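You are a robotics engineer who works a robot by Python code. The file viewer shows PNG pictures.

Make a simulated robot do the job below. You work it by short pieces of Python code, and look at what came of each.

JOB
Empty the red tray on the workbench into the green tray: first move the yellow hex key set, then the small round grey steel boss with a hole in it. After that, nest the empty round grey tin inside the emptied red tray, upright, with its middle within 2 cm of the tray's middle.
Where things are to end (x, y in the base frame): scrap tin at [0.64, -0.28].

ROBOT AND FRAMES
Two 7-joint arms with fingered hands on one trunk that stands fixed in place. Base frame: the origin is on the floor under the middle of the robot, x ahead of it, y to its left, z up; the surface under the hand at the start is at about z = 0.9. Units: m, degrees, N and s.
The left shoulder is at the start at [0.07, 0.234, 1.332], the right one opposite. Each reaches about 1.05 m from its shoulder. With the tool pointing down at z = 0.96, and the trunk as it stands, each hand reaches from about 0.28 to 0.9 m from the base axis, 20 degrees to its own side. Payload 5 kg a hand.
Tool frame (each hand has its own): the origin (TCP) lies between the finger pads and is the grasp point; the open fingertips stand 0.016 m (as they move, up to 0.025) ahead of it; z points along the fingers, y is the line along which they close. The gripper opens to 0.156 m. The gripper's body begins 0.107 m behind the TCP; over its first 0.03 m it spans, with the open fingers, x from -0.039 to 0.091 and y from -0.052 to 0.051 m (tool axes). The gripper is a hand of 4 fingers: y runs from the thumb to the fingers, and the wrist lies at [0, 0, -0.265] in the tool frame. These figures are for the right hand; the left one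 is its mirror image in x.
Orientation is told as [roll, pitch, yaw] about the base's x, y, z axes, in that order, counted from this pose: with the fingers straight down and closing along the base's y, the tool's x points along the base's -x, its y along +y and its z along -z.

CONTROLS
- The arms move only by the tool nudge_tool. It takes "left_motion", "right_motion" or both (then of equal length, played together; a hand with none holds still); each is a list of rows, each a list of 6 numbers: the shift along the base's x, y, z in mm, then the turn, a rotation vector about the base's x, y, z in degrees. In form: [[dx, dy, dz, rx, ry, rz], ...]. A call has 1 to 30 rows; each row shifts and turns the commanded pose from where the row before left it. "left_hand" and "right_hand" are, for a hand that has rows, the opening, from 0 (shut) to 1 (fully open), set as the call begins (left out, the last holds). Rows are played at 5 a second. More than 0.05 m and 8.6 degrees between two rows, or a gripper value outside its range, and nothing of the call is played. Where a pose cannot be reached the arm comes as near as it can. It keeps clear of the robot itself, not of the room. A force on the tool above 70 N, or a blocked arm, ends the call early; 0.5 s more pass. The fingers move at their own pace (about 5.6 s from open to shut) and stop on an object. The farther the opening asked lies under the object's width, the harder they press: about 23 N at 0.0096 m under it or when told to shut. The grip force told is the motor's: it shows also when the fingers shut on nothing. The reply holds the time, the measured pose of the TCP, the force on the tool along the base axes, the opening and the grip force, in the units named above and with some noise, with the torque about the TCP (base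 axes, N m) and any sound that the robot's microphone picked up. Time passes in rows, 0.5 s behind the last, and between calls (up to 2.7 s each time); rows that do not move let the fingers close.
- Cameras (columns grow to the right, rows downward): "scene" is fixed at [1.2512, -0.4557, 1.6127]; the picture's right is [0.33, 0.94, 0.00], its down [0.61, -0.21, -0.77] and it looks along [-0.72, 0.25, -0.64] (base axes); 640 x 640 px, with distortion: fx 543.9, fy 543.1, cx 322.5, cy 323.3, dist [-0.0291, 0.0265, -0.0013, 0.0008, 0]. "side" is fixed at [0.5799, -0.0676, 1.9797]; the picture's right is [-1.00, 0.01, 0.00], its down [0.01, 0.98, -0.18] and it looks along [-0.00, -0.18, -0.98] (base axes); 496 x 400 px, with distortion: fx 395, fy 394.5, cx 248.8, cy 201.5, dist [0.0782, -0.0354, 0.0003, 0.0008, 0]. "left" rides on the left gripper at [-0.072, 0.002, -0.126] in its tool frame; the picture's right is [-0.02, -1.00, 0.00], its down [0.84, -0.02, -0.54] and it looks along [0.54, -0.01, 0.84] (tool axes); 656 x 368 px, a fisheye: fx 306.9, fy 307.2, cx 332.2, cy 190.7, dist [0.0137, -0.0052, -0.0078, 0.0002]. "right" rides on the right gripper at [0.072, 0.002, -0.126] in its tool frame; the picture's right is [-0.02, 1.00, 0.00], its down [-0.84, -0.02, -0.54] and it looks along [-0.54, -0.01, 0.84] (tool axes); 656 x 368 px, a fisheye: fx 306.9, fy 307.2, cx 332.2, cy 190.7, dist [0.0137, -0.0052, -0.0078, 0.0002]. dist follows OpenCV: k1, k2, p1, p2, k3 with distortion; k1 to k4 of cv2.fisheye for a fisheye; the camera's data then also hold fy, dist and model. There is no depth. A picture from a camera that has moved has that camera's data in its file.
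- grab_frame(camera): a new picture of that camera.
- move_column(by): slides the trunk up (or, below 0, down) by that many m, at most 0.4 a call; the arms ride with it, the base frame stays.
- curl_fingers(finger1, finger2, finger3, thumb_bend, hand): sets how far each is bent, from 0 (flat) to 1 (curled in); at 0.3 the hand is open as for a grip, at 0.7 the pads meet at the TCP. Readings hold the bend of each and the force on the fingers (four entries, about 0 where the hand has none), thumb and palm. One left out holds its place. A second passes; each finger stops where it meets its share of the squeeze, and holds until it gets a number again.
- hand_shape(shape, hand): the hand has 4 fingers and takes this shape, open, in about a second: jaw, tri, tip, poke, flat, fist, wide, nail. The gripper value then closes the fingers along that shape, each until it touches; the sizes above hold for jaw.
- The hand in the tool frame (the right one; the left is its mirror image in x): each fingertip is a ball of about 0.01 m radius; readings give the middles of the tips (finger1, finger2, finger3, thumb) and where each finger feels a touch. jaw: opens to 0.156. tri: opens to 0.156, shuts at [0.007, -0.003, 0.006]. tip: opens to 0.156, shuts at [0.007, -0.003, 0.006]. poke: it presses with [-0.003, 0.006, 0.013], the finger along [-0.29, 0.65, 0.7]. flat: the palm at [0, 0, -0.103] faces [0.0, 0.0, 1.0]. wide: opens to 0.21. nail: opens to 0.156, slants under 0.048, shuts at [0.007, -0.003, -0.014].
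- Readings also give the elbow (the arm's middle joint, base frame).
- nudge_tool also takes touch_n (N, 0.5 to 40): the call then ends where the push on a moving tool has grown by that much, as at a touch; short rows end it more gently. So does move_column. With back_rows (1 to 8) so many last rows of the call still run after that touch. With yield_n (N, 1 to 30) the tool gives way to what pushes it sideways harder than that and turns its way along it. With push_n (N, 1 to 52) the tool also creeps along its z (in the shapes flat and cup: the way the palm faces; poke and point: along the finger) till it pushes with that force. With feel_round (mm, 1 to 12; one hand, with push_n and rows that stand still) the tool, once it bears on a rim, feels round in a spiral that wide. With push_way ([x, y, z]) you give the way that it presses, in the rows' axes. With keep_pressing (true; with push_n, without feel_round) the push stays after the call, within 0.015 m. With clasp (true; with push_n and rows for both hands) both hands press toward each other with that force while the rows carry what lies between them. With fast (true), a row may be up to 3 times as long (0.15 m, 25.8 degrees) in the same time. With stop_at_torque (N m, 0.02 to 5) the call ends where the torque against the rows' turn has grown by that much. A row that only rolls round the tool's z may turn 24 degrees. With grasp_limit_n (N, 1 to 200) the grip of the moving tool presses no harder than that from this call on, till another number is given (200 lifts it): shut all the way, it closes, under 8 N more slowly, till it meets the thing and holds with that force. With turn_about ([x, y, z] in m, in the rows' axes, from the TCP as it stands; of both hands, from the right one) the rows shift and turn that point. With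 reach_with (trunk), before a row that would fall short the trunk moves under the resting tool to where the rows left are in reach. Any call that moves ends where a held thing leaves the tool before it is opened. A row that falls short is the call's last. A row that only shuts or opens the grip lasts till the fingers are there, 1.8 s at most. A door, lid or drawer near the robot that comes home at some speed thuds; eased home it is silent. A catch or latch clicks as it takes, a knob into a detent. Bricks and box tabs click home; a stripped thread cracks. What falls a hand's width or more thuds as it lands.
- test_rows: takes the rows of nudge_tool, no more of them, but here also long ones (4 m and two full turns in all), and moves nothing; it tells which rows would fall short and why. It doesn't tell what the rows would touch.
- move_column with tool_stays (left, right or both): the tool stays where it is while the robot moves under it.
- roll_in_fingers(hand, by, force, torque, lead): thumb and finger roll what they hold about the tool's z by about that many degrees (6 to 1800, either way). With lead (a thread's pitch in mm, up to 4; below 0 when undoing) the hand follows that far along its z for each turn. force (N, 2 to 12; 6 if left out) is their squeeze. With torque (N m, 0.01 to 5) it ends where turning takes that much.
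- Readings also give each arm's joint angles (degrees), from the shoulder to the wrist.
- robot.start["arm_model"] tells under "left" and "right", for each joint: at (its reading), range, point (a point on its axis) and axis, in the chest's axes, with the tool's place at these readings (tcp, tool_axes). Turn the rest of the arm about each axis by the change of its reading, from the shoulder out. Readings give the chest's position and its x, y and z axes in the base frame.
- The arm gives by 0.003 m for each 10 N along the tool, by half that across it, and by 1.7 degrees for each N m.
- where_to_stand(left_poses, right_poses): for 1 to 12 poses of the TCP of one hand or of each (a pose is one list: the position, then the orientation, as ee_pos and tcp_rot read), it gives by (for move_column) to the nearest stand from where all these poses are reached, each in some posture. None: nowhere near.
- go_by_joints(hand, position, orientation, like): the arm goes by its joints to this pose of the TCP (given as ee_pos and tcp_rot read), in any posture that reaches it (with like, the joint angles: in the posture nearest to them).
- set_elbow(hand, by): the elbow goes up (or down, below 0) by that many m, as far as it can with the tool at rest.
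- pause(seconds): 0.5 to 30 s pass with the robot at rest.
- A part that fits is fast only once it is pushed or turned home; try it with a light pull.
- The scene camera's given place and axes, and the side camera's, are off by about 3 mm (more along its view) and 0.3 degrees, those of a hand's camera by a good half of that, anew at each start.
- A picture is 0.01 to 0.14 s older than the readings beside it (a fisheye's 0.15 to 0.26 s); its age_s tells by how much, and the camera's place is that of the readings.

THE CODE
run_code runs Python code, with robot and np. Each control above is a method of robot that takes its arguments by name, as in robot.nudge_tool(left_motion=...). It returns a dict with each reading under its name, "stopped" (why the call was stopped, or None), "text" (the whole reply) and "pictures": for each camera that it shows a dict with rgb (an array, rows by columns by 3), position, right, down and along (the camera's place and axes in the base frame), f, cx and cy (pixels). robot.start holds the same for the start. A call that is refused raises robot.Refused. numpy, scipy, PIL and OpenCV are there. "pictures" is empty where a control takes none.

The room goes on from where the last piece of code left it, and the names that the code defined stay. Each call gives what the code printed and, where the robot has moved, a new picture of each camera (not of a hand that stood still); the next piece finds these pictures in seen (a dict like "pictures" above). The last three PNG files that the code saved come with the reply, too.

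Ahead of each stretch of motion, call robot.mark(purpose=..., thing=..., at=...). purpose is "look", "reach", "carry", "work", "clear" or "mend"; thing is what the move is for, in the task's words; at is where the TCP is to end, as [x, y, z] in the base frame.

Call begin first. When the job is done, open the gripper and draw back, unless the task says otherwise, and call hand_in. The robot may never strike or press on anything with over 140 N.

Request:
begin()

```text
The code runs in /workdir/runs/start0.
clock: 0.0
left_ee_pos: [0.534, -0.006, 1.1713]
left_tcp_rot: [0.0, 0.1, -0.1]
left_wrist_force: [-0.6, -0.3, 0.4]
left_torque: [-0.02, 0.02, 0.0]
left_opening: 0.1558
left_gripper_force: 0.0
left_shape: jaw
left_bend: [0.3, 0.3, 0.3, 0.3]
left_finger forces: [0.0, 0.0, 0.0, 0.0, 0.0, 0.0]
left_fingertips: [[-0.0214, 0.0875, 0.0059], [0.0218, 0.0877, 0.0062], [0.0213, -0.0885, 0.0059], [-0.022, -0.0876, 0.0061]]
left_joint angles: [83.0, 28.0, -68.4, 94.5, -95.1, 108.7, -25.4]
left_elbow: [0.3951, 0.3709, 1.3032]
right_ee_pos: [0.5052, -0.542, 1.1951]
right_tcp_rot: [0.0, 0.0, 0.1]
right_wrist_force: [-0.6, -0.1, -0.5]
right_torque: [0.01, -0.05, 0.02]
right_opening: 0.156
right_gripper_force: 0.0
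right_shape: jaw
right_bend: [0.3, 0.3, 0.3, 0.3]
right_finger forces: [0.0, 0.1, 0.0, 0.1, 0.1, 0.1]
right_fingertips: [[0.0218, 0.087, 0.0063], [-0.0222, 0.0861, 0.0059], [-0.0216, -0.087, 0.0055], [0.0211, -0.0866, 0.0054]]
right_joint angles: [11.2, 108.8, -10.4, 92.0, -71.5, 90.7, 88.6]
right_elbow: [0.0809, -0.5666, 1.4444]
trunk travel left (down, up): [-0.717, 0.223]
chest position: [0.0009, 0.0, 1.3307]
chest axes: [[1.0, 0.0002, -0.0001], [-0.0002, 1.0, 0.0002], [0.0001, -0.0002, 1.0]]
at 0 s; pictures: scene, right, left, side
```

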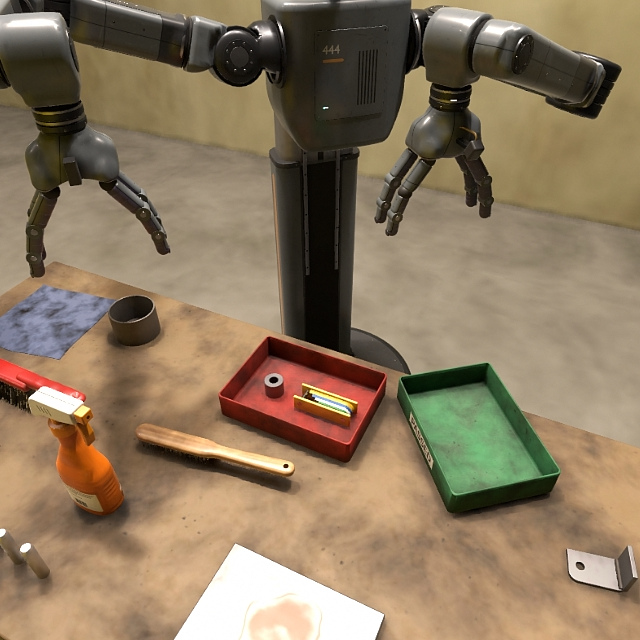

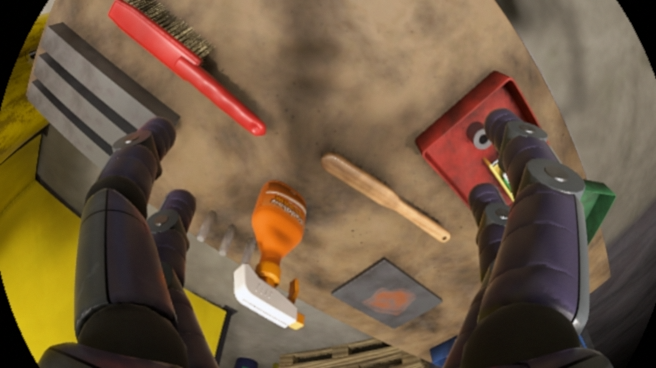

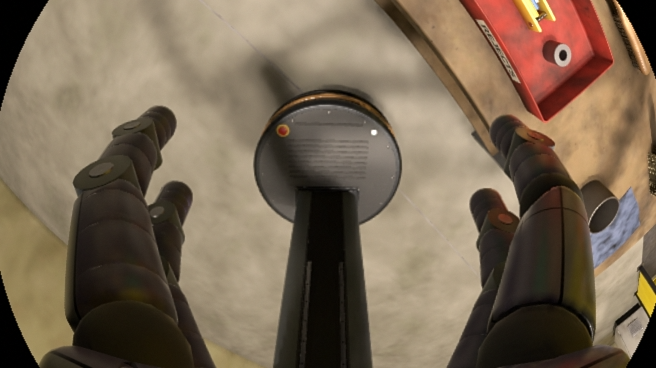

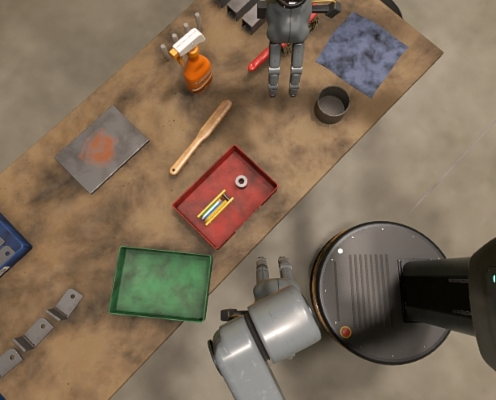

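```python
import numpy as np, cv2
from PIL import Image
S=robot.start
print(S.keys())
P=S['pictures']
for k,v in P.items():
    print(k,{a:(b if a!='rgb' else b.shape) for a,b in v.items()})
print(S['arm_model'])
def crop(pic,x0,y0,x1,y1,s,name):
    im=Image.fromarray(pic['rgb'][y0:y1,x0:x1]).resize(((x1-x0)*s,(y1-y0)*s),Image.BICUBIC); im.save(name)
crop(P['scene'],200,320,400,480,6,'a.png')
crop(P['side'],160,135,290,260,8,'b.png')
crop(P['left'],450,0,656,140,5,'c.png')
```

```text
dict_keys(['stopped', 'text', 'clock', 'left_ee_pos', 'left_tcp_rot', 'left_wrist_force', 'left_torque', 'left_opening', 'left_gripper_force', 'left_shape', 'left_bend', 'left_finger forces', 'left_fingertips', 'left_joint angles', 'left_elbow', 'right_ee_pos', 'right_tcp_rot', 'right_wrist_force', 'right_torque', 'right_opening', 'right_gripper_force', 'right_shape', 'right_bend', 'right_finger forces', 'right_fingertips', 'right_joint angles', 'right_elbow', 'trunk travel left (down, up)', 'chest position', 'chest axes', 'pictures', 'arm_model'])
scene {'position': array([ 1.2512, -0.4557,  1.6127]), 'right': array([0.3282, 0.9446, 0.    ]), 'down': array([ 0.6074, -0.2111, -0.7658]), 'along': array([-0.7234,  0.2514, -0.6431]), 'f': 543.9, 'cx': 322.5, 'cy': 323.3, 'fy': 543.1, 'dist': array([-0.0291,  0.0265, -0.0013,  0.0008,  0.    ]), 'model': 'radial', 'age_s': 0.113, 'rgb': (640, 640, 3)}
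right {'position': array([ 0.4325, -0.5384,  1.3189]), 'right': array([ 0.0237,  0.9997, -0.    ]), 'down': array([ 0.8385, -0.0198,  0.5446]), 'along': array([ 0.5443, -0.0129, -0.8388]), 'f': 306.9, 'cx': 332.2, 'cy': 190.7, 'fy': 307.2, 'dist': array([ 0.0137, -0.0052, -0.0078,  0.0002]), 'model': 'fisheye', 'age_s': 0.161, 'rgb': (368, 656, 3)}
left {'position': array([ 0.6069, -0.0056,  1.2986]), 'right': array([ 2.290e-02, -9.997e-01, -3.000e-04]), 'down': array([-0.8382, -0.0193,  0.545 ]), 'along': array([-0.5448, -0.0122, -0.8385]), 'f': 306.9, 'cx': 332.2, 'cy': 190.7, 'fy': 307.2, 'dist': array([ 0.0137, -0.0052, -0.0078,  0.0002]), 'model': 'fisheye', 'age_s': 0.21, 'rgb': (368, 656, 3)}
side {'position': array([ 0.5799, -0.0676,  1.9797]), 'right': array([-0.9999,  0.0133,  0.    ]), 'down': array([ 0.0131,  0.9832, -0.1818]), 'along': array([-0.0024, -0.1818, -0.9833]), 'f': 395.0, 'cx': 248.8, 'cy': 201.5, 'fy': 394.5, 'dist': array([ 0.0782, -0.0354,  0.0003,  0.0008,  0.    ]), 'model': 'radial', 'age_s': 0.128, 'rgb': (400, 496, 3)}
{'left': {'at': [82.97, 27.96, -68.38, 94.52, -95.06, 108.66, -25.45], 'range': [[-66.0, 170.0], [-23.0, 147.0], [-147.0, 147.0], [2.0, 144.0], [-164.0, 164.0], [-115.0, 115.0], [-172.0, 172.0]], 'point': [[0.0698, 0.1573, 0.0001], [0.0698, 0.2339, 0.0], [0.1622, 0.2833, -0.0114], [0.3935, 0.3717, -0.0277], [0.4785, 0.2692, 0.0129], [0.5343, -0.0058, 0.1048], [0.5343, -0.0058, 0.0498]], 'axis': [[0.0, -1.0, 0.0002], [0.1223, 0.0002, 0.9925], [-0.8766, -0.4689, 0.1081], [0.0578, -0.3257, -0.9437], [-0.4071, 0.8554, -0.3201], [0.9029, 0.4299, 0.0004], [-0.0005, 0.0001, 1.0]], 'slides': [False, False, False, False, False, False, False], 'tcp': [0.5344, -0.0058, -0.1598], 'tool_axes': [[-1.0, -0.0002, -0.0005], [-0.0002, 1.0, -0.0001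], [0.0005, -0.0001, -1.0]]}, 'right': {'at': [11.23, 108.81, -10.42, 92.04, -71.52, 90.71, 88.56], 'range': [[-66.0, 170.0], [-23.0, 147.0], [-147.0, 147.0], [2.0, 144.0], [-164.0, 164.0], [-115.0, 115.0], [-172.0, 172.0]], 'point': [[0.0698, -0.1567, 0.0001], [0.0698, -0.2333, 0.0001], [0.0632, -0.3331, 0.0335], [0.0805, -0.5678, 0.1121], [0.2148, -0.6023, 0.1242], [0.5037, -0.5415, 0.1278], [0.5037, -0.5415, 0.0728]], 'axis': [[0.0, -1.0, 0.0002], [-0.9808, 0.0, -0.1948], [-0.0628, -0.9465, 0.3165], [-0.0041, 0.3173, 0.9483], [0.9996, -0.0245, 0.0125], [0.0245, 0.9997, -0.0002], [0.0001, -0.0002, -1.0]], 'slides': [False, False, False, False, False, False, False], 'tcp': [0.5037, -0.5415, -0.1368], 'tool_axes': [[-1.0, -0.0007, -0.0001], [-0.0007, 1.0, -0.0002], [0.0001, -0.0002, -1.0]]}}
at 0 s; pictures: a.png, b.png, c.png
```

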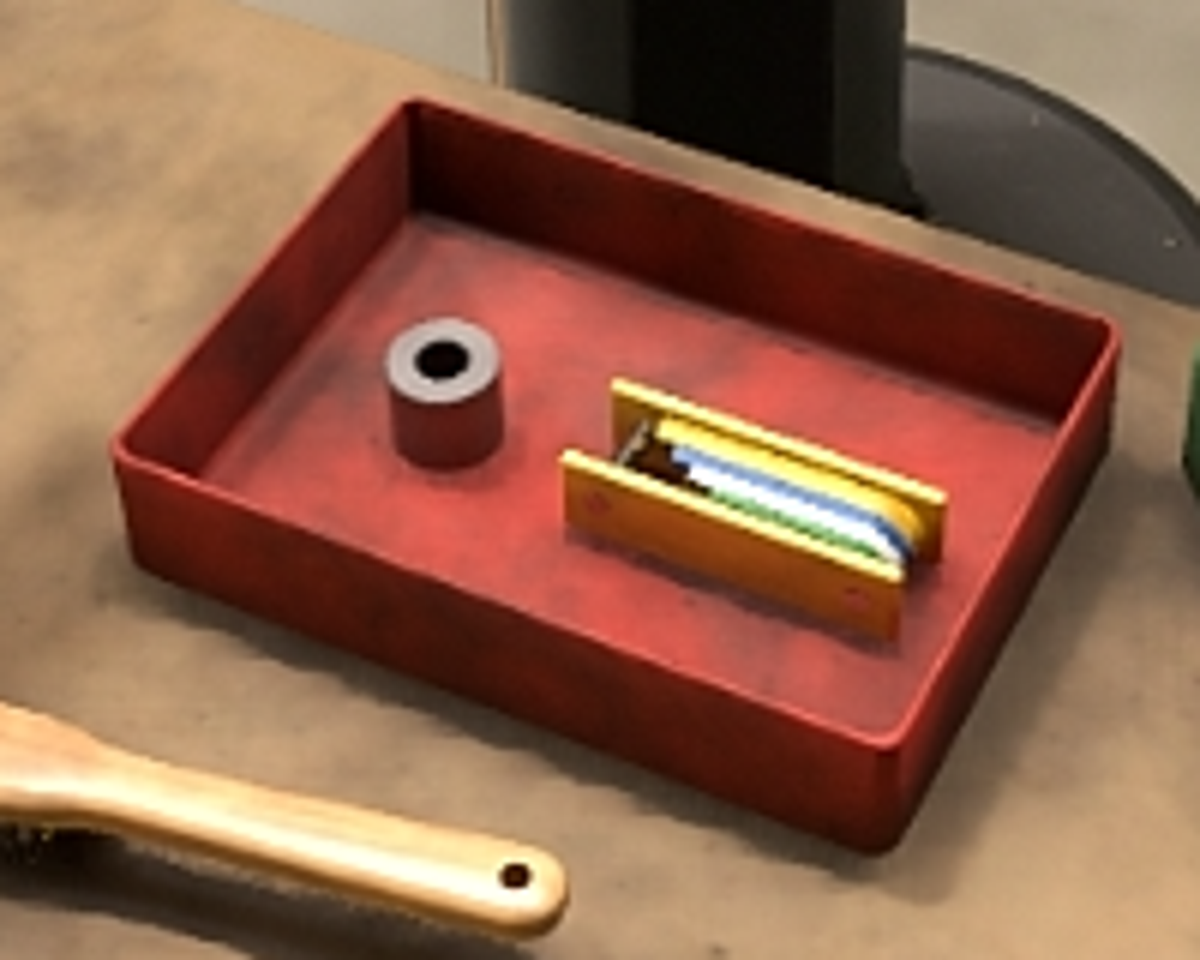

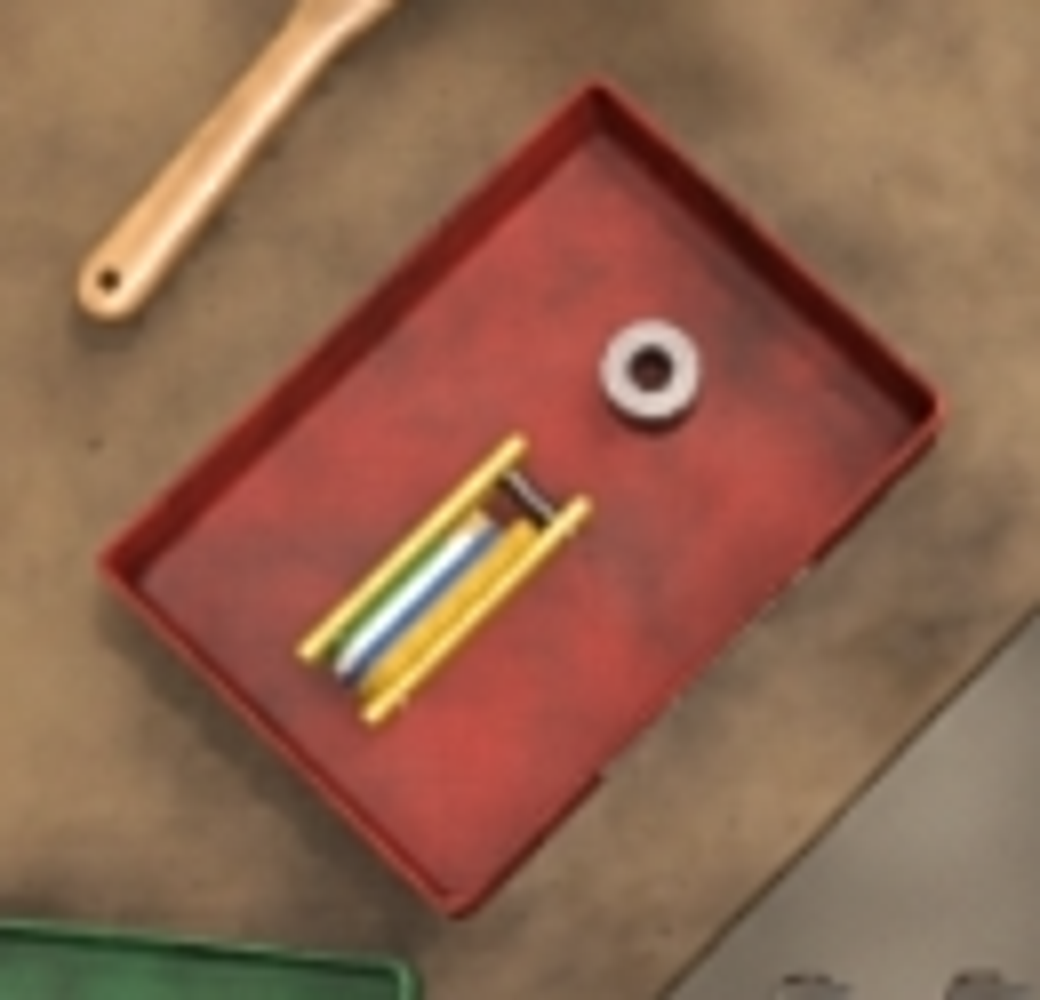

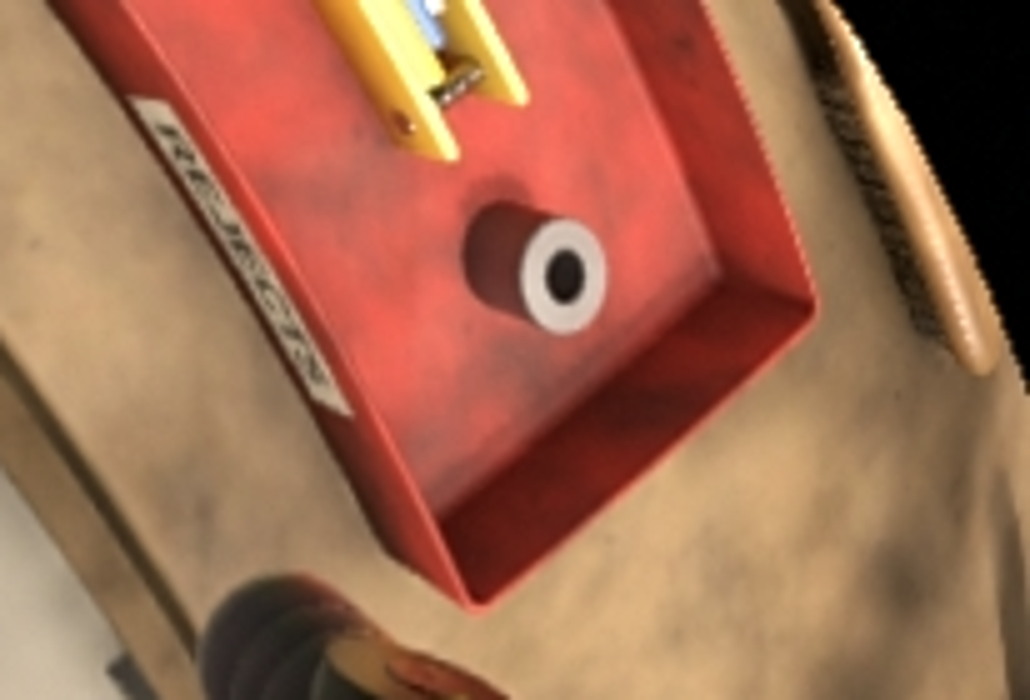

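```python
def K(p): return np.array([[p['f'],0,p['cx']],[0,p.get('fy',p['f']),p['cy']],[0,0,1.]])
def RM(p): return np.stack([p['right'],p['down'],p['along']],1)
def ray(p,u,v):
    pt=np.array([[[u,v]]],float)
    if p['model']=='fisheye': n=cv2.fisheye.undistortPoints(pt,K(p),np.array(p['dist'],float))[0,0]
    else: n=cv2.undistortPoints(pt,K(p),np.array(p['dist'],float))[0,0]
    d=RM(p)@np.array([n[0],n[1],1]); return np.array(p['position']),d/np.linalg.norm(d)
def proj(p,X):
    X=np.atleast_2d(np.array(X,float)); c=(X-p['position'])@RM(p)
    if p['model']=='fisheye': o,_=cv2.fisheye.projectPoints(c[:,None,:].copy(),np.zeros(3),np.zeros(3),K(p),np.array(p['dist'],float))
    else: o,_=cv2.projectPoints(c,np.zeros(3),np.zeros(3),K(p),np.array(p['dist'],float))
    return o.reshape(-1,2)
def onz(p,u,v,z):
    o,d=ray(p,u,v); return o+d*(z-o[2])/d[2]
def tri(*obs):
    A=np.zeros((3,3));b=np.zeros(3);R=[]
    for p,u,v in obs:
        o,d=ray(p,u,v);M=np.eye(3)-np.outer(d,d);A+=M;b+=M@o;R.append((o,M))
    X=np.linalg.solve(A,b); return X.round(4),[round(float(np.linalg.norm(M@(X-o))),4) for o,M in R]
def C(p,x0,y0,s): return lambda u,v:(p,x0+(u+.5)/s-.5,y0+(v+.5)/s-.5)
a=C(P['scene'],200,320,6); b=C(P['side'],160,135,8); c=C(P['left'],450,0,5)
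print('boss top',tri(a(443,359),b(651,369),c(564,275)))
print('red c1 (robot-right)',tri(a(412,98),b(940,408),c(476,608)))
print('red c2',tri(a(113,449),b(597,79),c(817,308)))
print('red c3',tri(a(888,750),b(101,563)))
print('red c4',tri(a(1117,320),b(457,915)))
print('hex1',tri(a(617,382),b(586,502),c(451,156)))
print('hex2',tri(a(566,455),b(521,440),c(520,100)))
print('hex3',tri(a(901,575),b(304,656)))
print('hex4',tri(a(946,497),b(368,719)))
print('red floor c2',tri(b(597,135),c(722,275)))
print('red floor c1',tri(a(412,213),b(900,437)))
crop(P['scene'],90,275,180,365,10,'a.png')
crop(P['side'],300,70,370,140,12,'b.png')
im1=Image.fromarray(P['scene']['rgb'][350:530,385:575]).resize((950,900),Image.BICUBIC)
im2=Image.fromarray(P['side']['rgb'][230:340,95:225]).resize((910,770),Image.BICUBIC)
im=Image.new('RGB',(1860,900));im.paste(im1,(0,0));im.paste(im2,(950,0));im.save('c.png')
```

```text
boss top (array([ 0.6002, -0.3203,  0.9339]), [0.0018, 0.0026, 0.0025])
red c1 (robot-right) (array([ 0.5028, -0.3026,  0.9487]), [0.0019, 0.0025, 0.0027])
red c2 (array([ 0.618 , -0.4182,  0.9499]), [0.0025, 0.0033, 0.0031])
red c3 (array([ 0.7811, -0.2524,  0.9438]), [0.0002, 0.0002])
red c4 (array([ 0.6622, -0.135 ,  0.9452]), [0.0007, 0.0007])
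hex1 (array([ 0.6229, -0.2749,  0.931 ]), [0.0016, 0.0028, 0.0025])
hex2 (array([ 0.6448, -0.2968,  0.9306]), [0.0016, 0.0028, 0.0025])
hex3 (array([ 0.7157, -0.2227,  0.927 ]), [0.0002, 0.0002])
hex4 (array([ 0.694 , -0.2009,  0.9277]), [0.0003, 0.0003])
red floor c2 (array([ 0.6171, -0.4067,  0.9188]), [0.0009, 0.0009])
red floor c1 (array([ 0.5107, -0.3037,  0.9038]), [0.0033, 0.0033])
at 0 s; pictures: a.png, b.png, c.png
```

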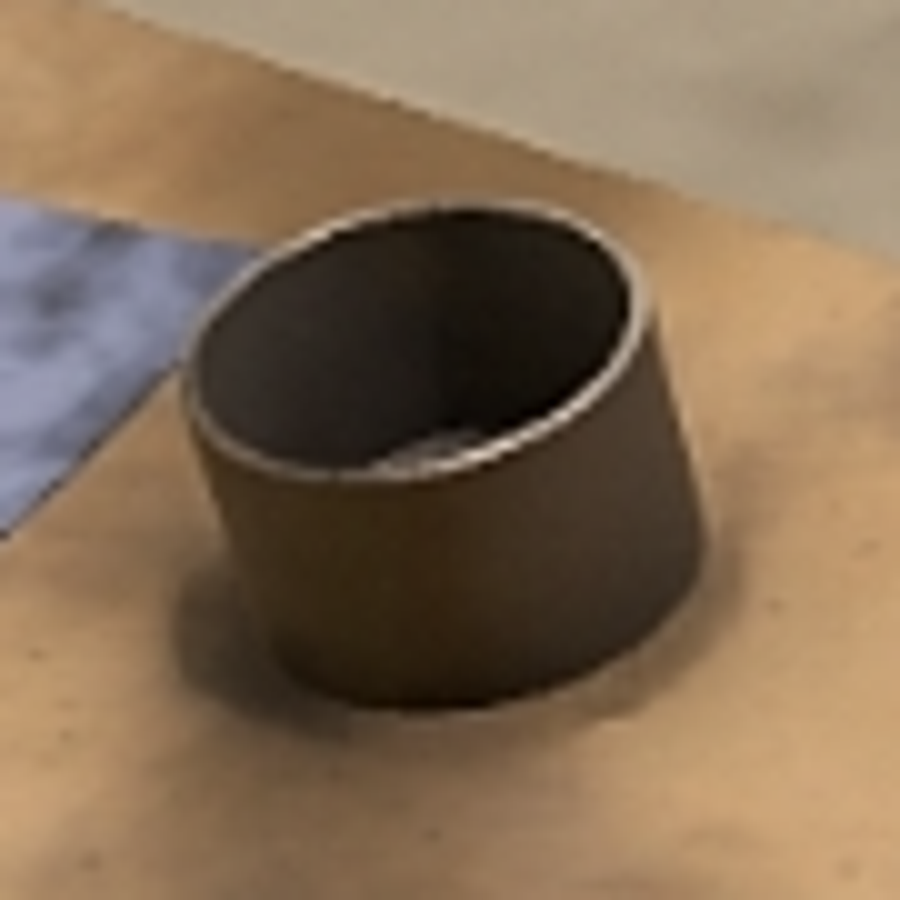

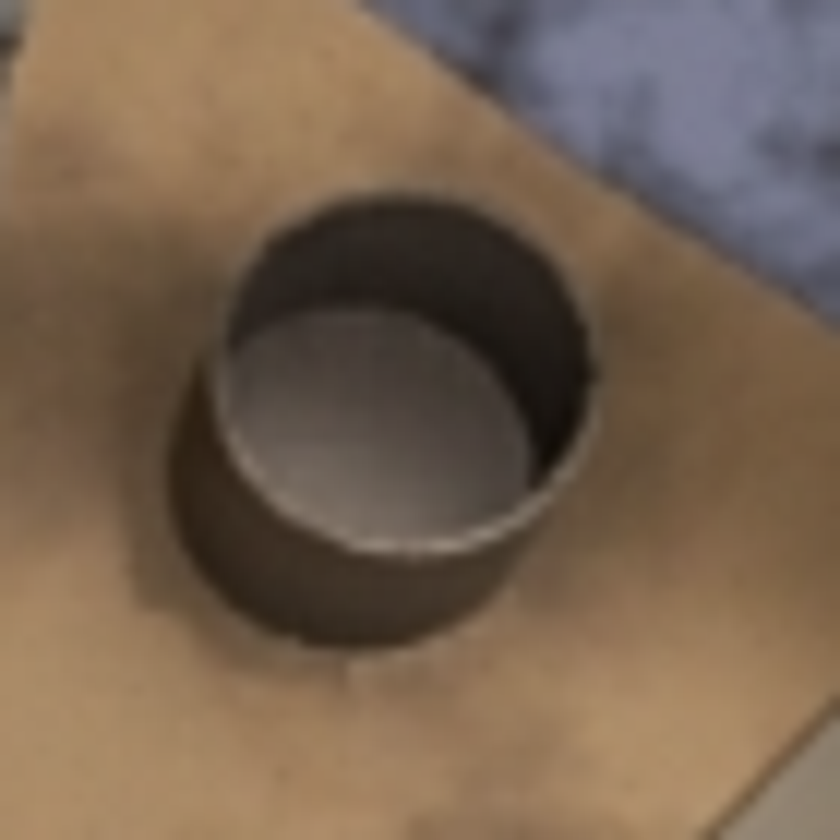

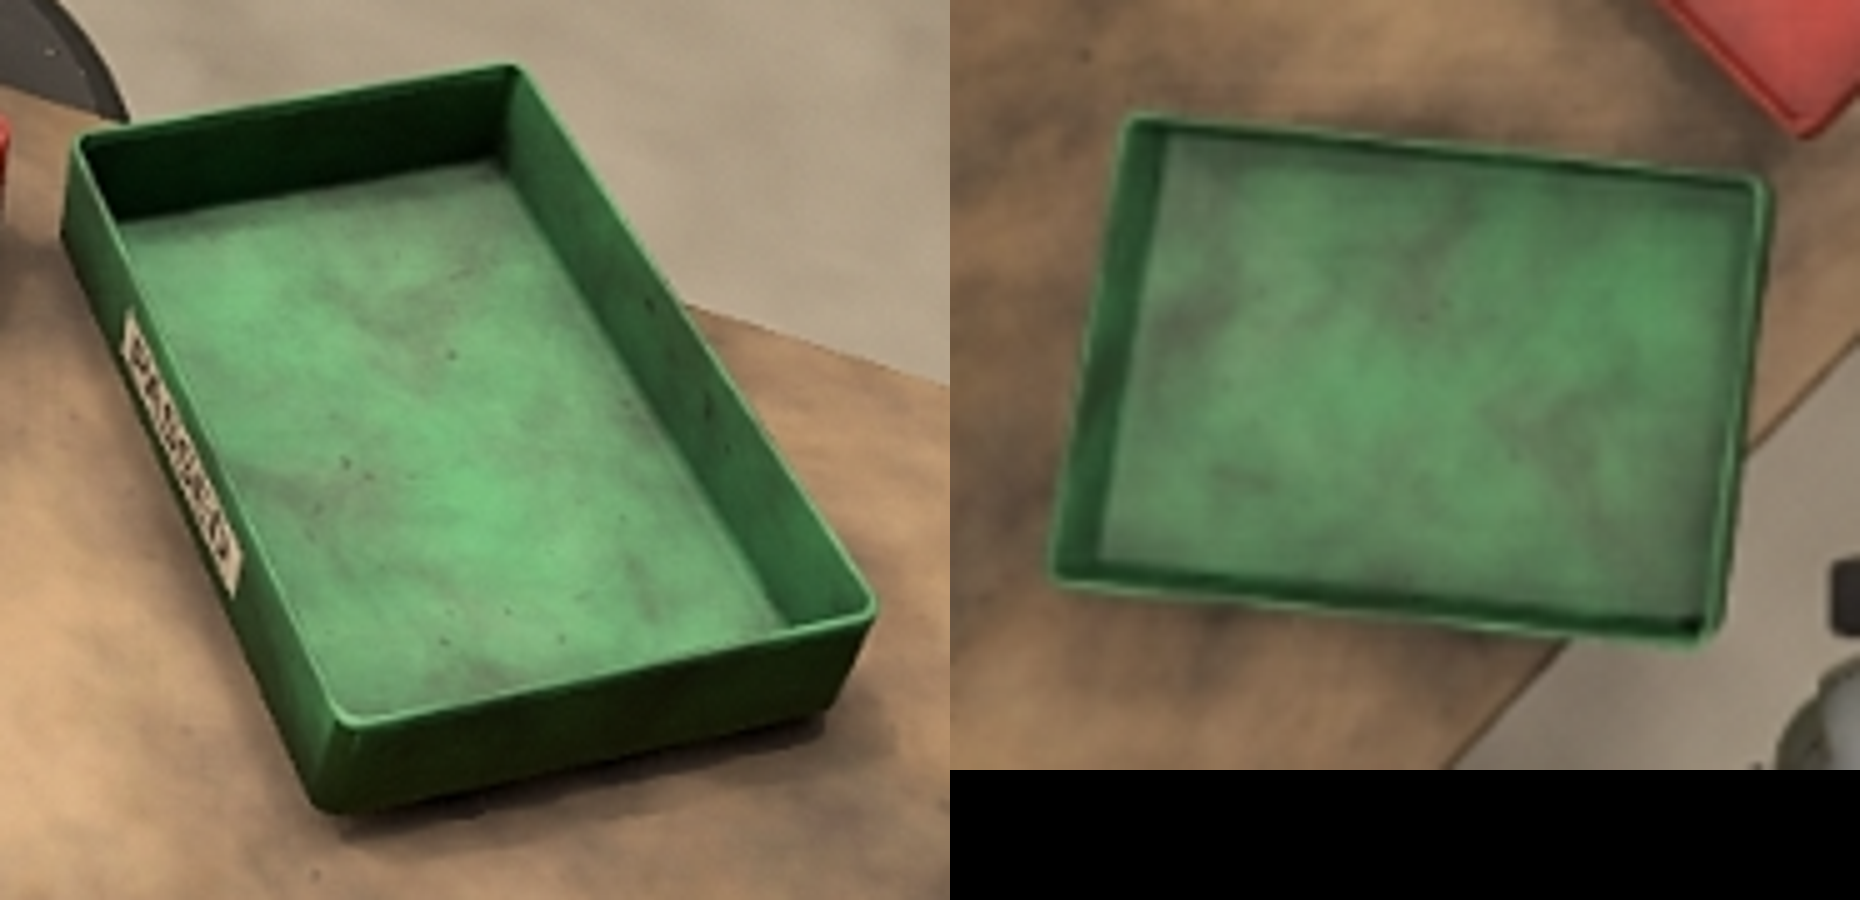

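```python
a=C(P['scene'],385,350,5); b0=C(P['side'],95,230,7); b=lambda u,v:b0(u-950,v)
G=[tri(a(73,137),b(1767,177)),tri(a(520,62),b(1712,645)),tri(a(878,610),b(1050,584)),tri(a(345,728),b(1127,113))]
for g in G: print('green',g)
print('green mid',np.mean([g[0] for g in G],0))
a=C(P['scene'],90,275,10); b=C(P['side'],300,70,12)
print('tin top',tri(a(415,339),b(408,368)))
from scipy.optimize import least_squares
rimA=[a(*q) for q in [(188,385),(215,315),(300,242),(400,208),(470,201),(570,218),(640,290),(615,360),(540,425),(450,463),(350,477),(250,462)]]
rimB=[b(*q) for q in [(218,375),(250,258),(320,205),(405,187),(500,208),(575,280),(600,375),(575,455),(500,528),(410,547),(310,523),(245,462)]]
def fitc(obs,x0):
    def f(x): return [np.linalg.norm(onz(*o,x[2])[:2]-x[:2])-x[3] for o in obs]
    r=least_squares(f,x0);return r.x.round(4),np.abs(r.fun).max()
print(fitc(rimA+rimB,[.35,-.53,.96,.04]))
botA=[a(*q) for q in [(280,660),(340,700),(430,710),(540,692),(640,640),(700,570)]]
botB=[b(*q) for q in [(167,475),(190,555),(260,625),(350,648),(440,630),(500,580)]]
print(fitc(botA+botB,[.35,-.53,.9,.04]))
# bench height via flat features
print('plate',tri((P['scene'],235.5,544),(P['side'],148.5,141.5)), tri((P['scene'],384,615),(P['side'],91,192.5)))
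print('cloth',tri((P['scene'],45,285.5),(P['side'],408,46.5)), tri((P['scene'],60,359),(P['side'],316.5,62)))
crop(P['right'],400,55,640,255,5,'a.png')
crop(P['left'],560,160,656,270,8,'b.png')
crop(P['side'],0,0,496,400,3,'c.png')
```

```text
green (array([ 0.6772, -0.1184,  0.9444]), [0.0011, 0.0011])
green (array([0.6957, 0.0468, 0.9442]), [0.0009, 0.0009])
green (array([0.93  , 0.0194, 0.9468]), [0.0006, 0.0006])
green (array([ 0.9125, -0.1462,  0.947 ]), [0.0005, 0.0005])
green mid [ 0.80385 -0.0496   0.9456 ]
tin top (array([ 0.3405, -0.538 ,  0.9512]), [0.0008, 0.0008])
(array([ 0.3408, -0.5381,  0.9522,  0.0435]), np.float64(0.0028129189501770735))
(array([ 0.342 , -0.5372,  0.8926,  0.0435]), np.float64(0.0014708088663089106))
plate (array([ 0.8593, -0.4452,  0.9016]), [0.0011, 0.0011]) (array([ 1.0115, -0.2948,  0.9066]), [0.0026, 0.0026])
cloth (array([ 0.1007, -0.7277,  0.8884]), [0.0027, 0.0027]) (array([ 0.3708, -0.688 ,  0.8881]), [0.0008, 0.0008])
at 0 s; pictures: a.png, b.png, c.png
```

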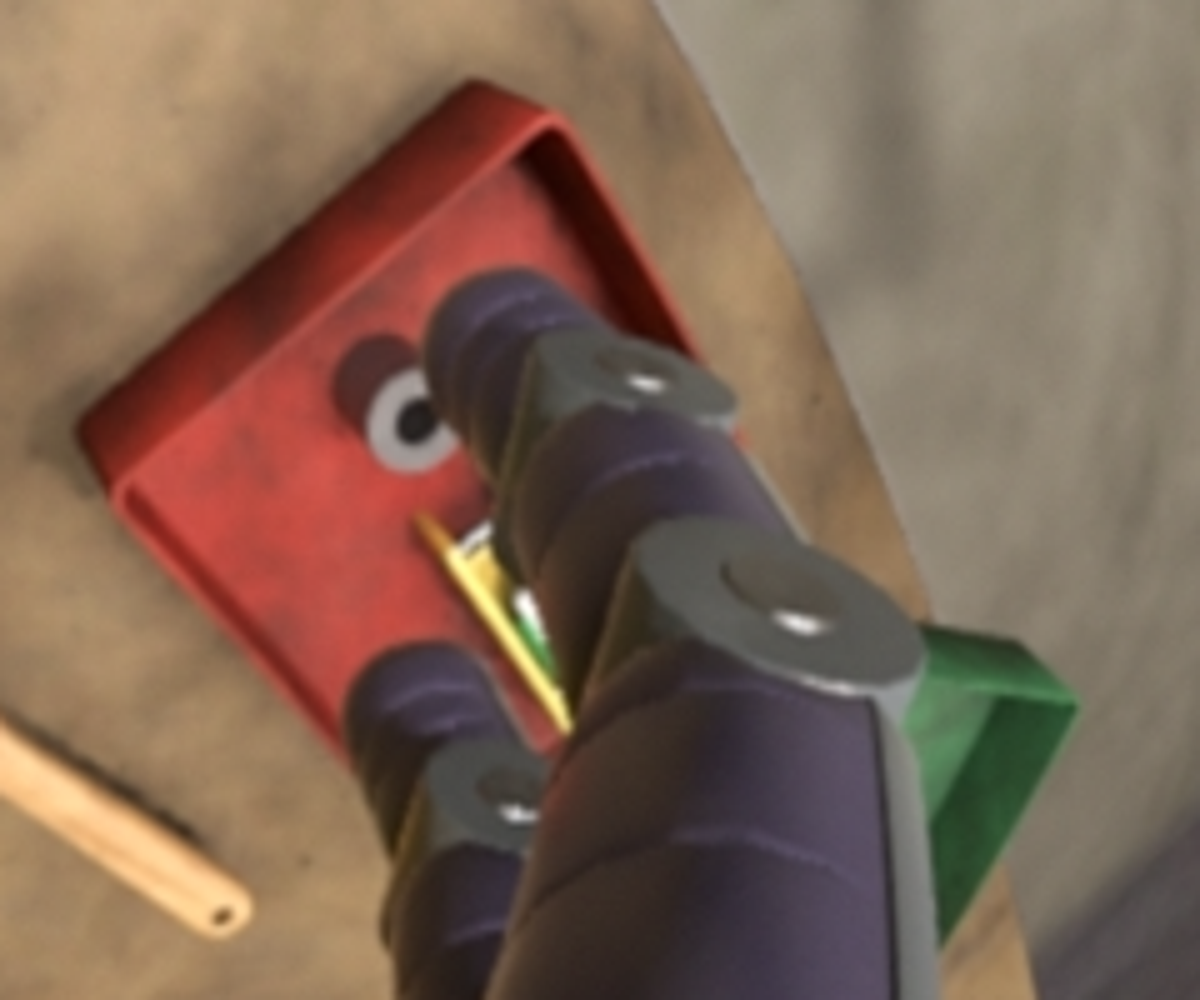

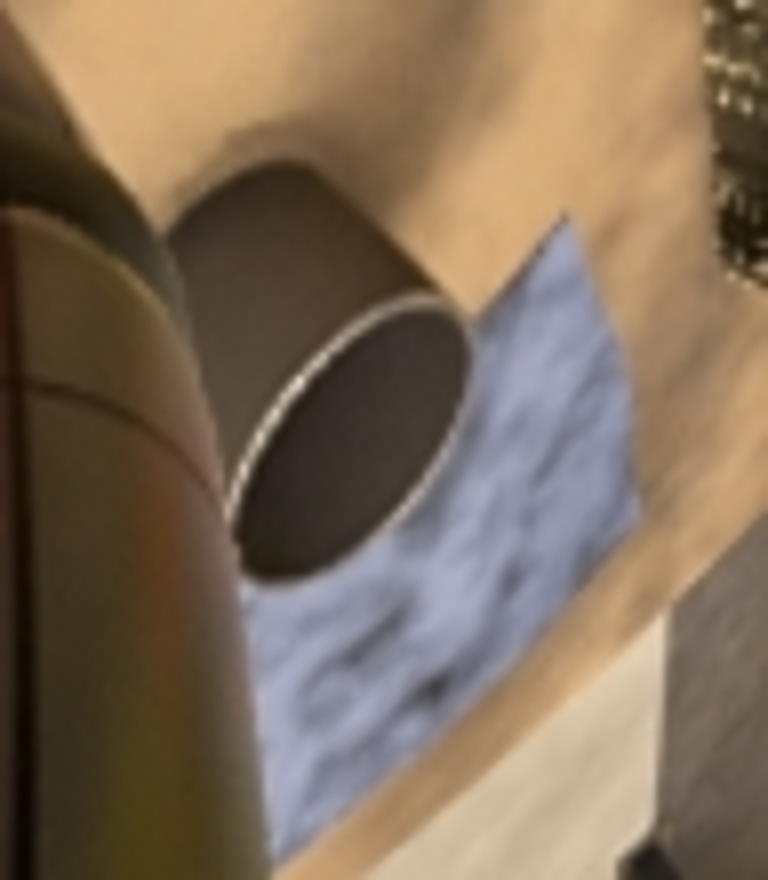

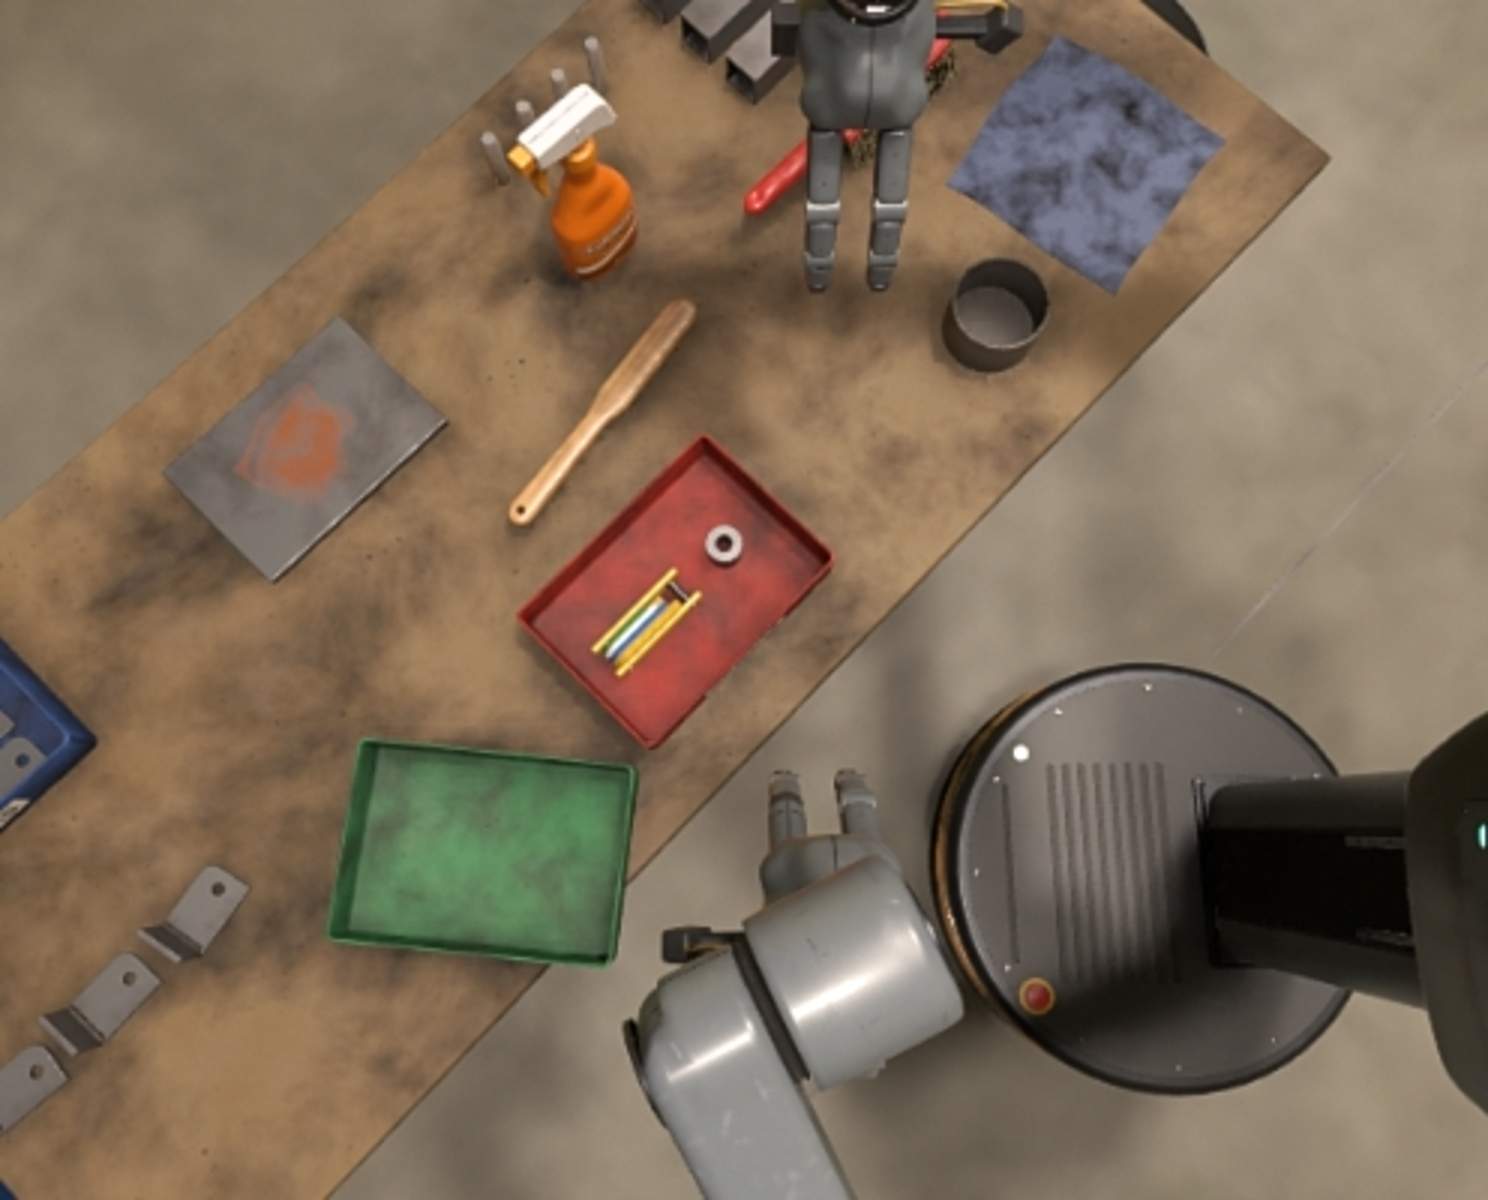

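```python
from scipy.spatial.transform import Rotation as Rot
p0=np.array(S['right_ee_pos'])
def seg(pts,yaws):
    return [list(((np.array(pts[i+1])-np.array(pts[i]))*1000).round(2))+[0,0,yaws[i+1]-yaws[i]] for i in range(len(pts)-1)]
for tgt,yw in [((0.805,-0.055),83),((0.82,-0.055),83),((0.835,-0.06),60)]:
    pts=[p0,(0.669,-0.249,1.02),(0.669,-0.249,0.92),(0.669,-0.249,1.0),tgt+(1.0,),tgt+(0.92,),tgt+(1.02,),(0.6,-0.32,1.02),(0.6,-0.32,0.92),(0.6,-0.32,1.0),(0.735,-0.055,1.0),(0.735,-0.055,0.92),(0.735,-0.055,1.02),(0.341,-0.538,1.02),(0.341,-0.538,0.93)]
    yaws=[0,46,46,46,yw,yw,yw,46,46,46,20,20,20,20,20]
    r=robot.test_rows(right_motion=[[float(x) for x in q] for q in seg(pts,yaws)])
    print(tgt,r['text'])
```

```text
(0.805, -0.055) every row is in reach
right fingertips at the last pose, as now bent (base frame): [[0.289, -0.464, 0.923], [0.331, -0.449, 0.923], [0.39, -0.612, 0.923], [0.349, -0.627, 0.923]]
(0.82, -0.055) right hand would fall short: row 5 (row 5: joint 4 at its end (1 is at the shoulder); short by 0.021 m and 0.0 degrees; another posture of the arm reaches the last pose; with reach_with the robot looks for a place from which the rows are in reach)
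right fingertips at the last pose, as now bent (base frame): [[0.289, -0.464, 0.923], [0.331, -0.449, 0.923], [0.39, -0.612, 0.923], [0.349, -0.627, 0.923]]
(0.835, -0.06) right hand would fall short: row 4, 5, 6 (row 4: joint 4 at its end (1 is at the shoulder); short by 0.011 m and 1.0 degrees; another posture of the arm reaches the last pose; with reach_with the robot looks for a place from which the rows are in reach)
right fingertips at the last pose, as now bent (base frame): [[0.289, -0.464, 0.923], [0.331, -0.449, 0.923], [0.39, -0.612, 0.923], [0.349, -0.627, 0.923]]
at 0 s; pictures: scene, side
```

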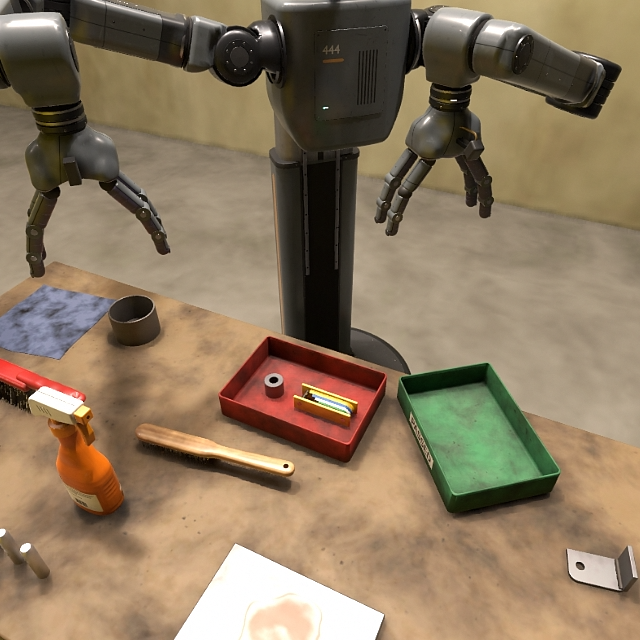

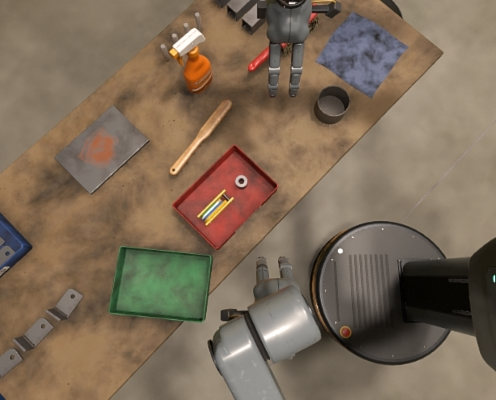

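```python
cmd={'p':np.array(S['right_ee_pos'],float),'yaw':0.1}
def path(ctrl,yaw1,n,yaw_span=(0,1)):
    """Bezier from the commanded pose through control points, eased in and out"""
    Q=np.array([cmd['p']]+[np.array(c,float) for c in ctrl])
    def bez(t):
        R=Q.copy()
        while len(R)>1: R=R[:-1]*(1-t)+R[1:]*t
        return R[0]
    T=np.linspace(0,1,400);B=np.array([bez(t) for t in T]);L=np.r_[0,np.cumsum(np.linalg.norm(np.diff(B,axis=0),axis=1))];L/=L[-1]
    u=np.linspace(0,1,n+1); s=0.15*u+0.85*(1-np.cos(np.pi*u))/2
    pts=np.stack([np.interp(s,L,B[:,i]) for i in range(3)],1)
    w=np.clip((s-yaw_span[0])/(yaw_span[1]-yaw_span[0]),0,1); yaws=cmd['yaw']+(yaw1-cmd['yaw'])*w
    rows=[[float(x) for x in (pts[i+1]-pts[i])*1000]+[0.,0.,float(yaws[i+1]-yaws[i])] for i in range(n)]
    return rows,pts
def show(r,h='right'):
    print('stopped',r['stopped'],'clock',r['clock'])
    print('\n'.join(l for l in r['text'].split('\n') if not l.startswith('left_')))
def run(rows,**kw):
    global last
    r=robot.nudge_tool(right_motion=rows,**kw); last=r
    if r['stopped']: cmd['p']=np.array(r['right_ee_pos'],float); cmd['yaw']=r['right_tcp_rot'][2]
    else:
        s=np.sum(rows,0); cmd['p']=cmd['p']+s[:3]/1000; cmd['yaw']+=s[5]
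    show(r); return r
HEX=np.array([0.6694,-0.2488])
robot.mark(purpose='reach',thing='yellow hex key set',at=[0.669,-0.249,0.921])
rows,pts=path([(0.655,-0.275,1.14),(HEX[0],HEX[1],1.0)],46.2,16)
r=run(rows,right_hand=0.42)
```

```text
stopped None clock 3.7
clock: 3.7
right_ee_pos: [0.6697, -0.2491, 0.9985]
right_tcp_rot: [0.1, 0.3, 46.3]
right_wrist_force: [-0.7, -0.6, 0.2]
right_torque: [-0.02, -0.03, 0.02]
right_opening: 0.066
right_gripper_force: 0.1
right_shape: jaw
right_bend: [0.53, 0.53, 0.53, 0.53]
right_finger forces: [0.0, 0.0, 0.0, 0.0, 0.0, 0.0]
right_fingertips: [[0.0217, 0.0423, 0.0063], [-0.0218, 0.0425, 0.0057], [-0.0211, -0.0416, 0.0055], [0.0225, -0.0434, 0.0063]]
right_joint angles: [-59.1, 143.9, 31.5, 80.9, -54.8, 60.1, 65.8]
right_elbow: [0.3381, -0.4262, 1.4582]
right joints allow a turn about the tool's z of: [100.0, -240.0]
trunk travel left (down, up): [-0.717, 0.223]
chest position: [0.001, 0.0002, 1.3312]
chest axes: [[1.0, 0.0, -0.0002], [0.0, 1.0, 0.0], [0.0002, 0.0, 1.0]]
at 4 s; pictures: scene, right, side
```

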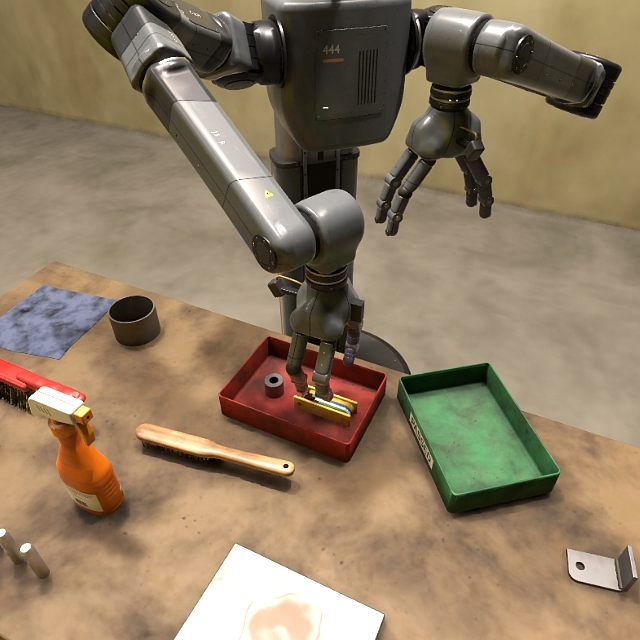

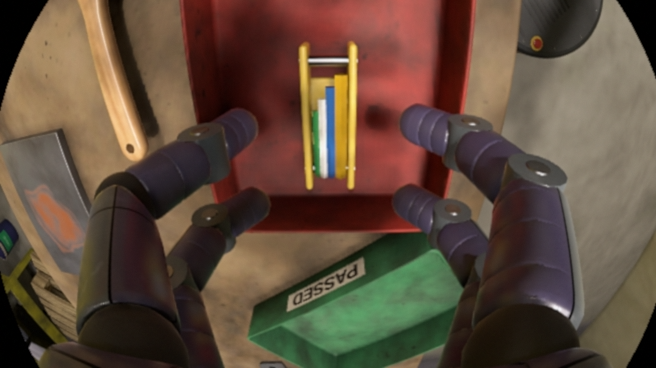

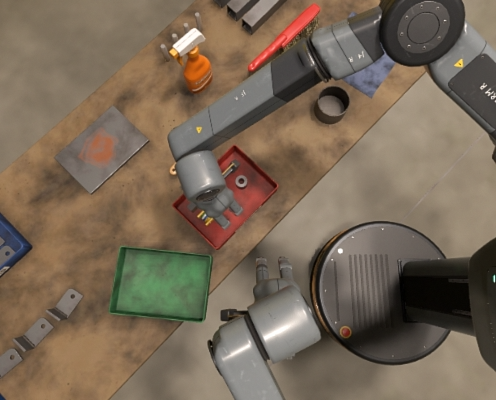

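```python
R1=seen['right']
crop(R1,270,25,390,205,6,'a.png')
a=C(P['scene'],200,320,6); b=C(P['side'],160,135,8); c=C(P['left'],450,0,5)
h=[(R1,352.5,43.5),(R1,304.5,44.5),(R1,309.5,187.5),(R1,351,187.5)]
print(tri(h[0],a(617,382),b(586,502),c(451,156)),tri(h[0],c(451,156)))
print(tri(h[1],a(566,455),b(521,440),c(520,100)),tri(h[1],c(520,100)))
print(tri(h[2],a(901,575),b(304,656)))
print(tri(h[3],a(946,497),b(368,719)))
H=np.array([onz(*q,0.928) for q in h]);print(H,H.mean(0))
d=H[2]+H[3]-H[0]-H[1];print(np.degrees(np.arctan2(d[1],d[0])))
# height of side plate from the scene view
for top,bot in [((566,455),(566,530)),((901,575),(893,642))]:
    X=onz(*a(*top),0.928);o,dd=ray(*a(*bot));t=np.dot((X-o)[:2],dd[:2])/np.dot(dd[:2],dd[:2]);print('bottom',o+t*dd)
print(seen['right']['position'],last['left_ee_pos'])
```

```text
(array([ 0.6229, -0.2756,  0.9304]), [0.0014, 0.0017, 0.0031, 0.0024]) (array([ 0.6237, -0.2772,  0.9316]), [0.0006, 0.0006])
(array([ 0.6446, -0.2971,  0.9303]), [0.0006, 0.0017, 0.0027, 0.0026]) (array([ 0.6448, -0.2976,  0.933 ]), [0.001, 0.001])
(array([ 0.7169, -0.2233,  0.9288]), [0.0016, 0.0002, 0.0016])
(array([ 0.695 , -0.2013,  0.929 ]), [0.0013, 0.0002, 0.0013])
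[[ 0.62310965 -0.27678448  0.928     ]
 [ 0.64444884 -0.29748422  0.928     ]
 [ 0.71879191 -0.22358854  0.928     ]
 [ 0.69662573 -0.20122321  0.928     ]] [ 0.67074403 -0.24977011  0.928     ]
45.30790955435685
bottom [ 0.64434773 -0.29716443  0.89621192]
bottom [ 0.71601334 -0.22407103  0.89946472]
[ 0.6192 -0.2993  1.1247] [0.5343, -0.0061, 1.1711]
at 4 s; pictures: a.png
```

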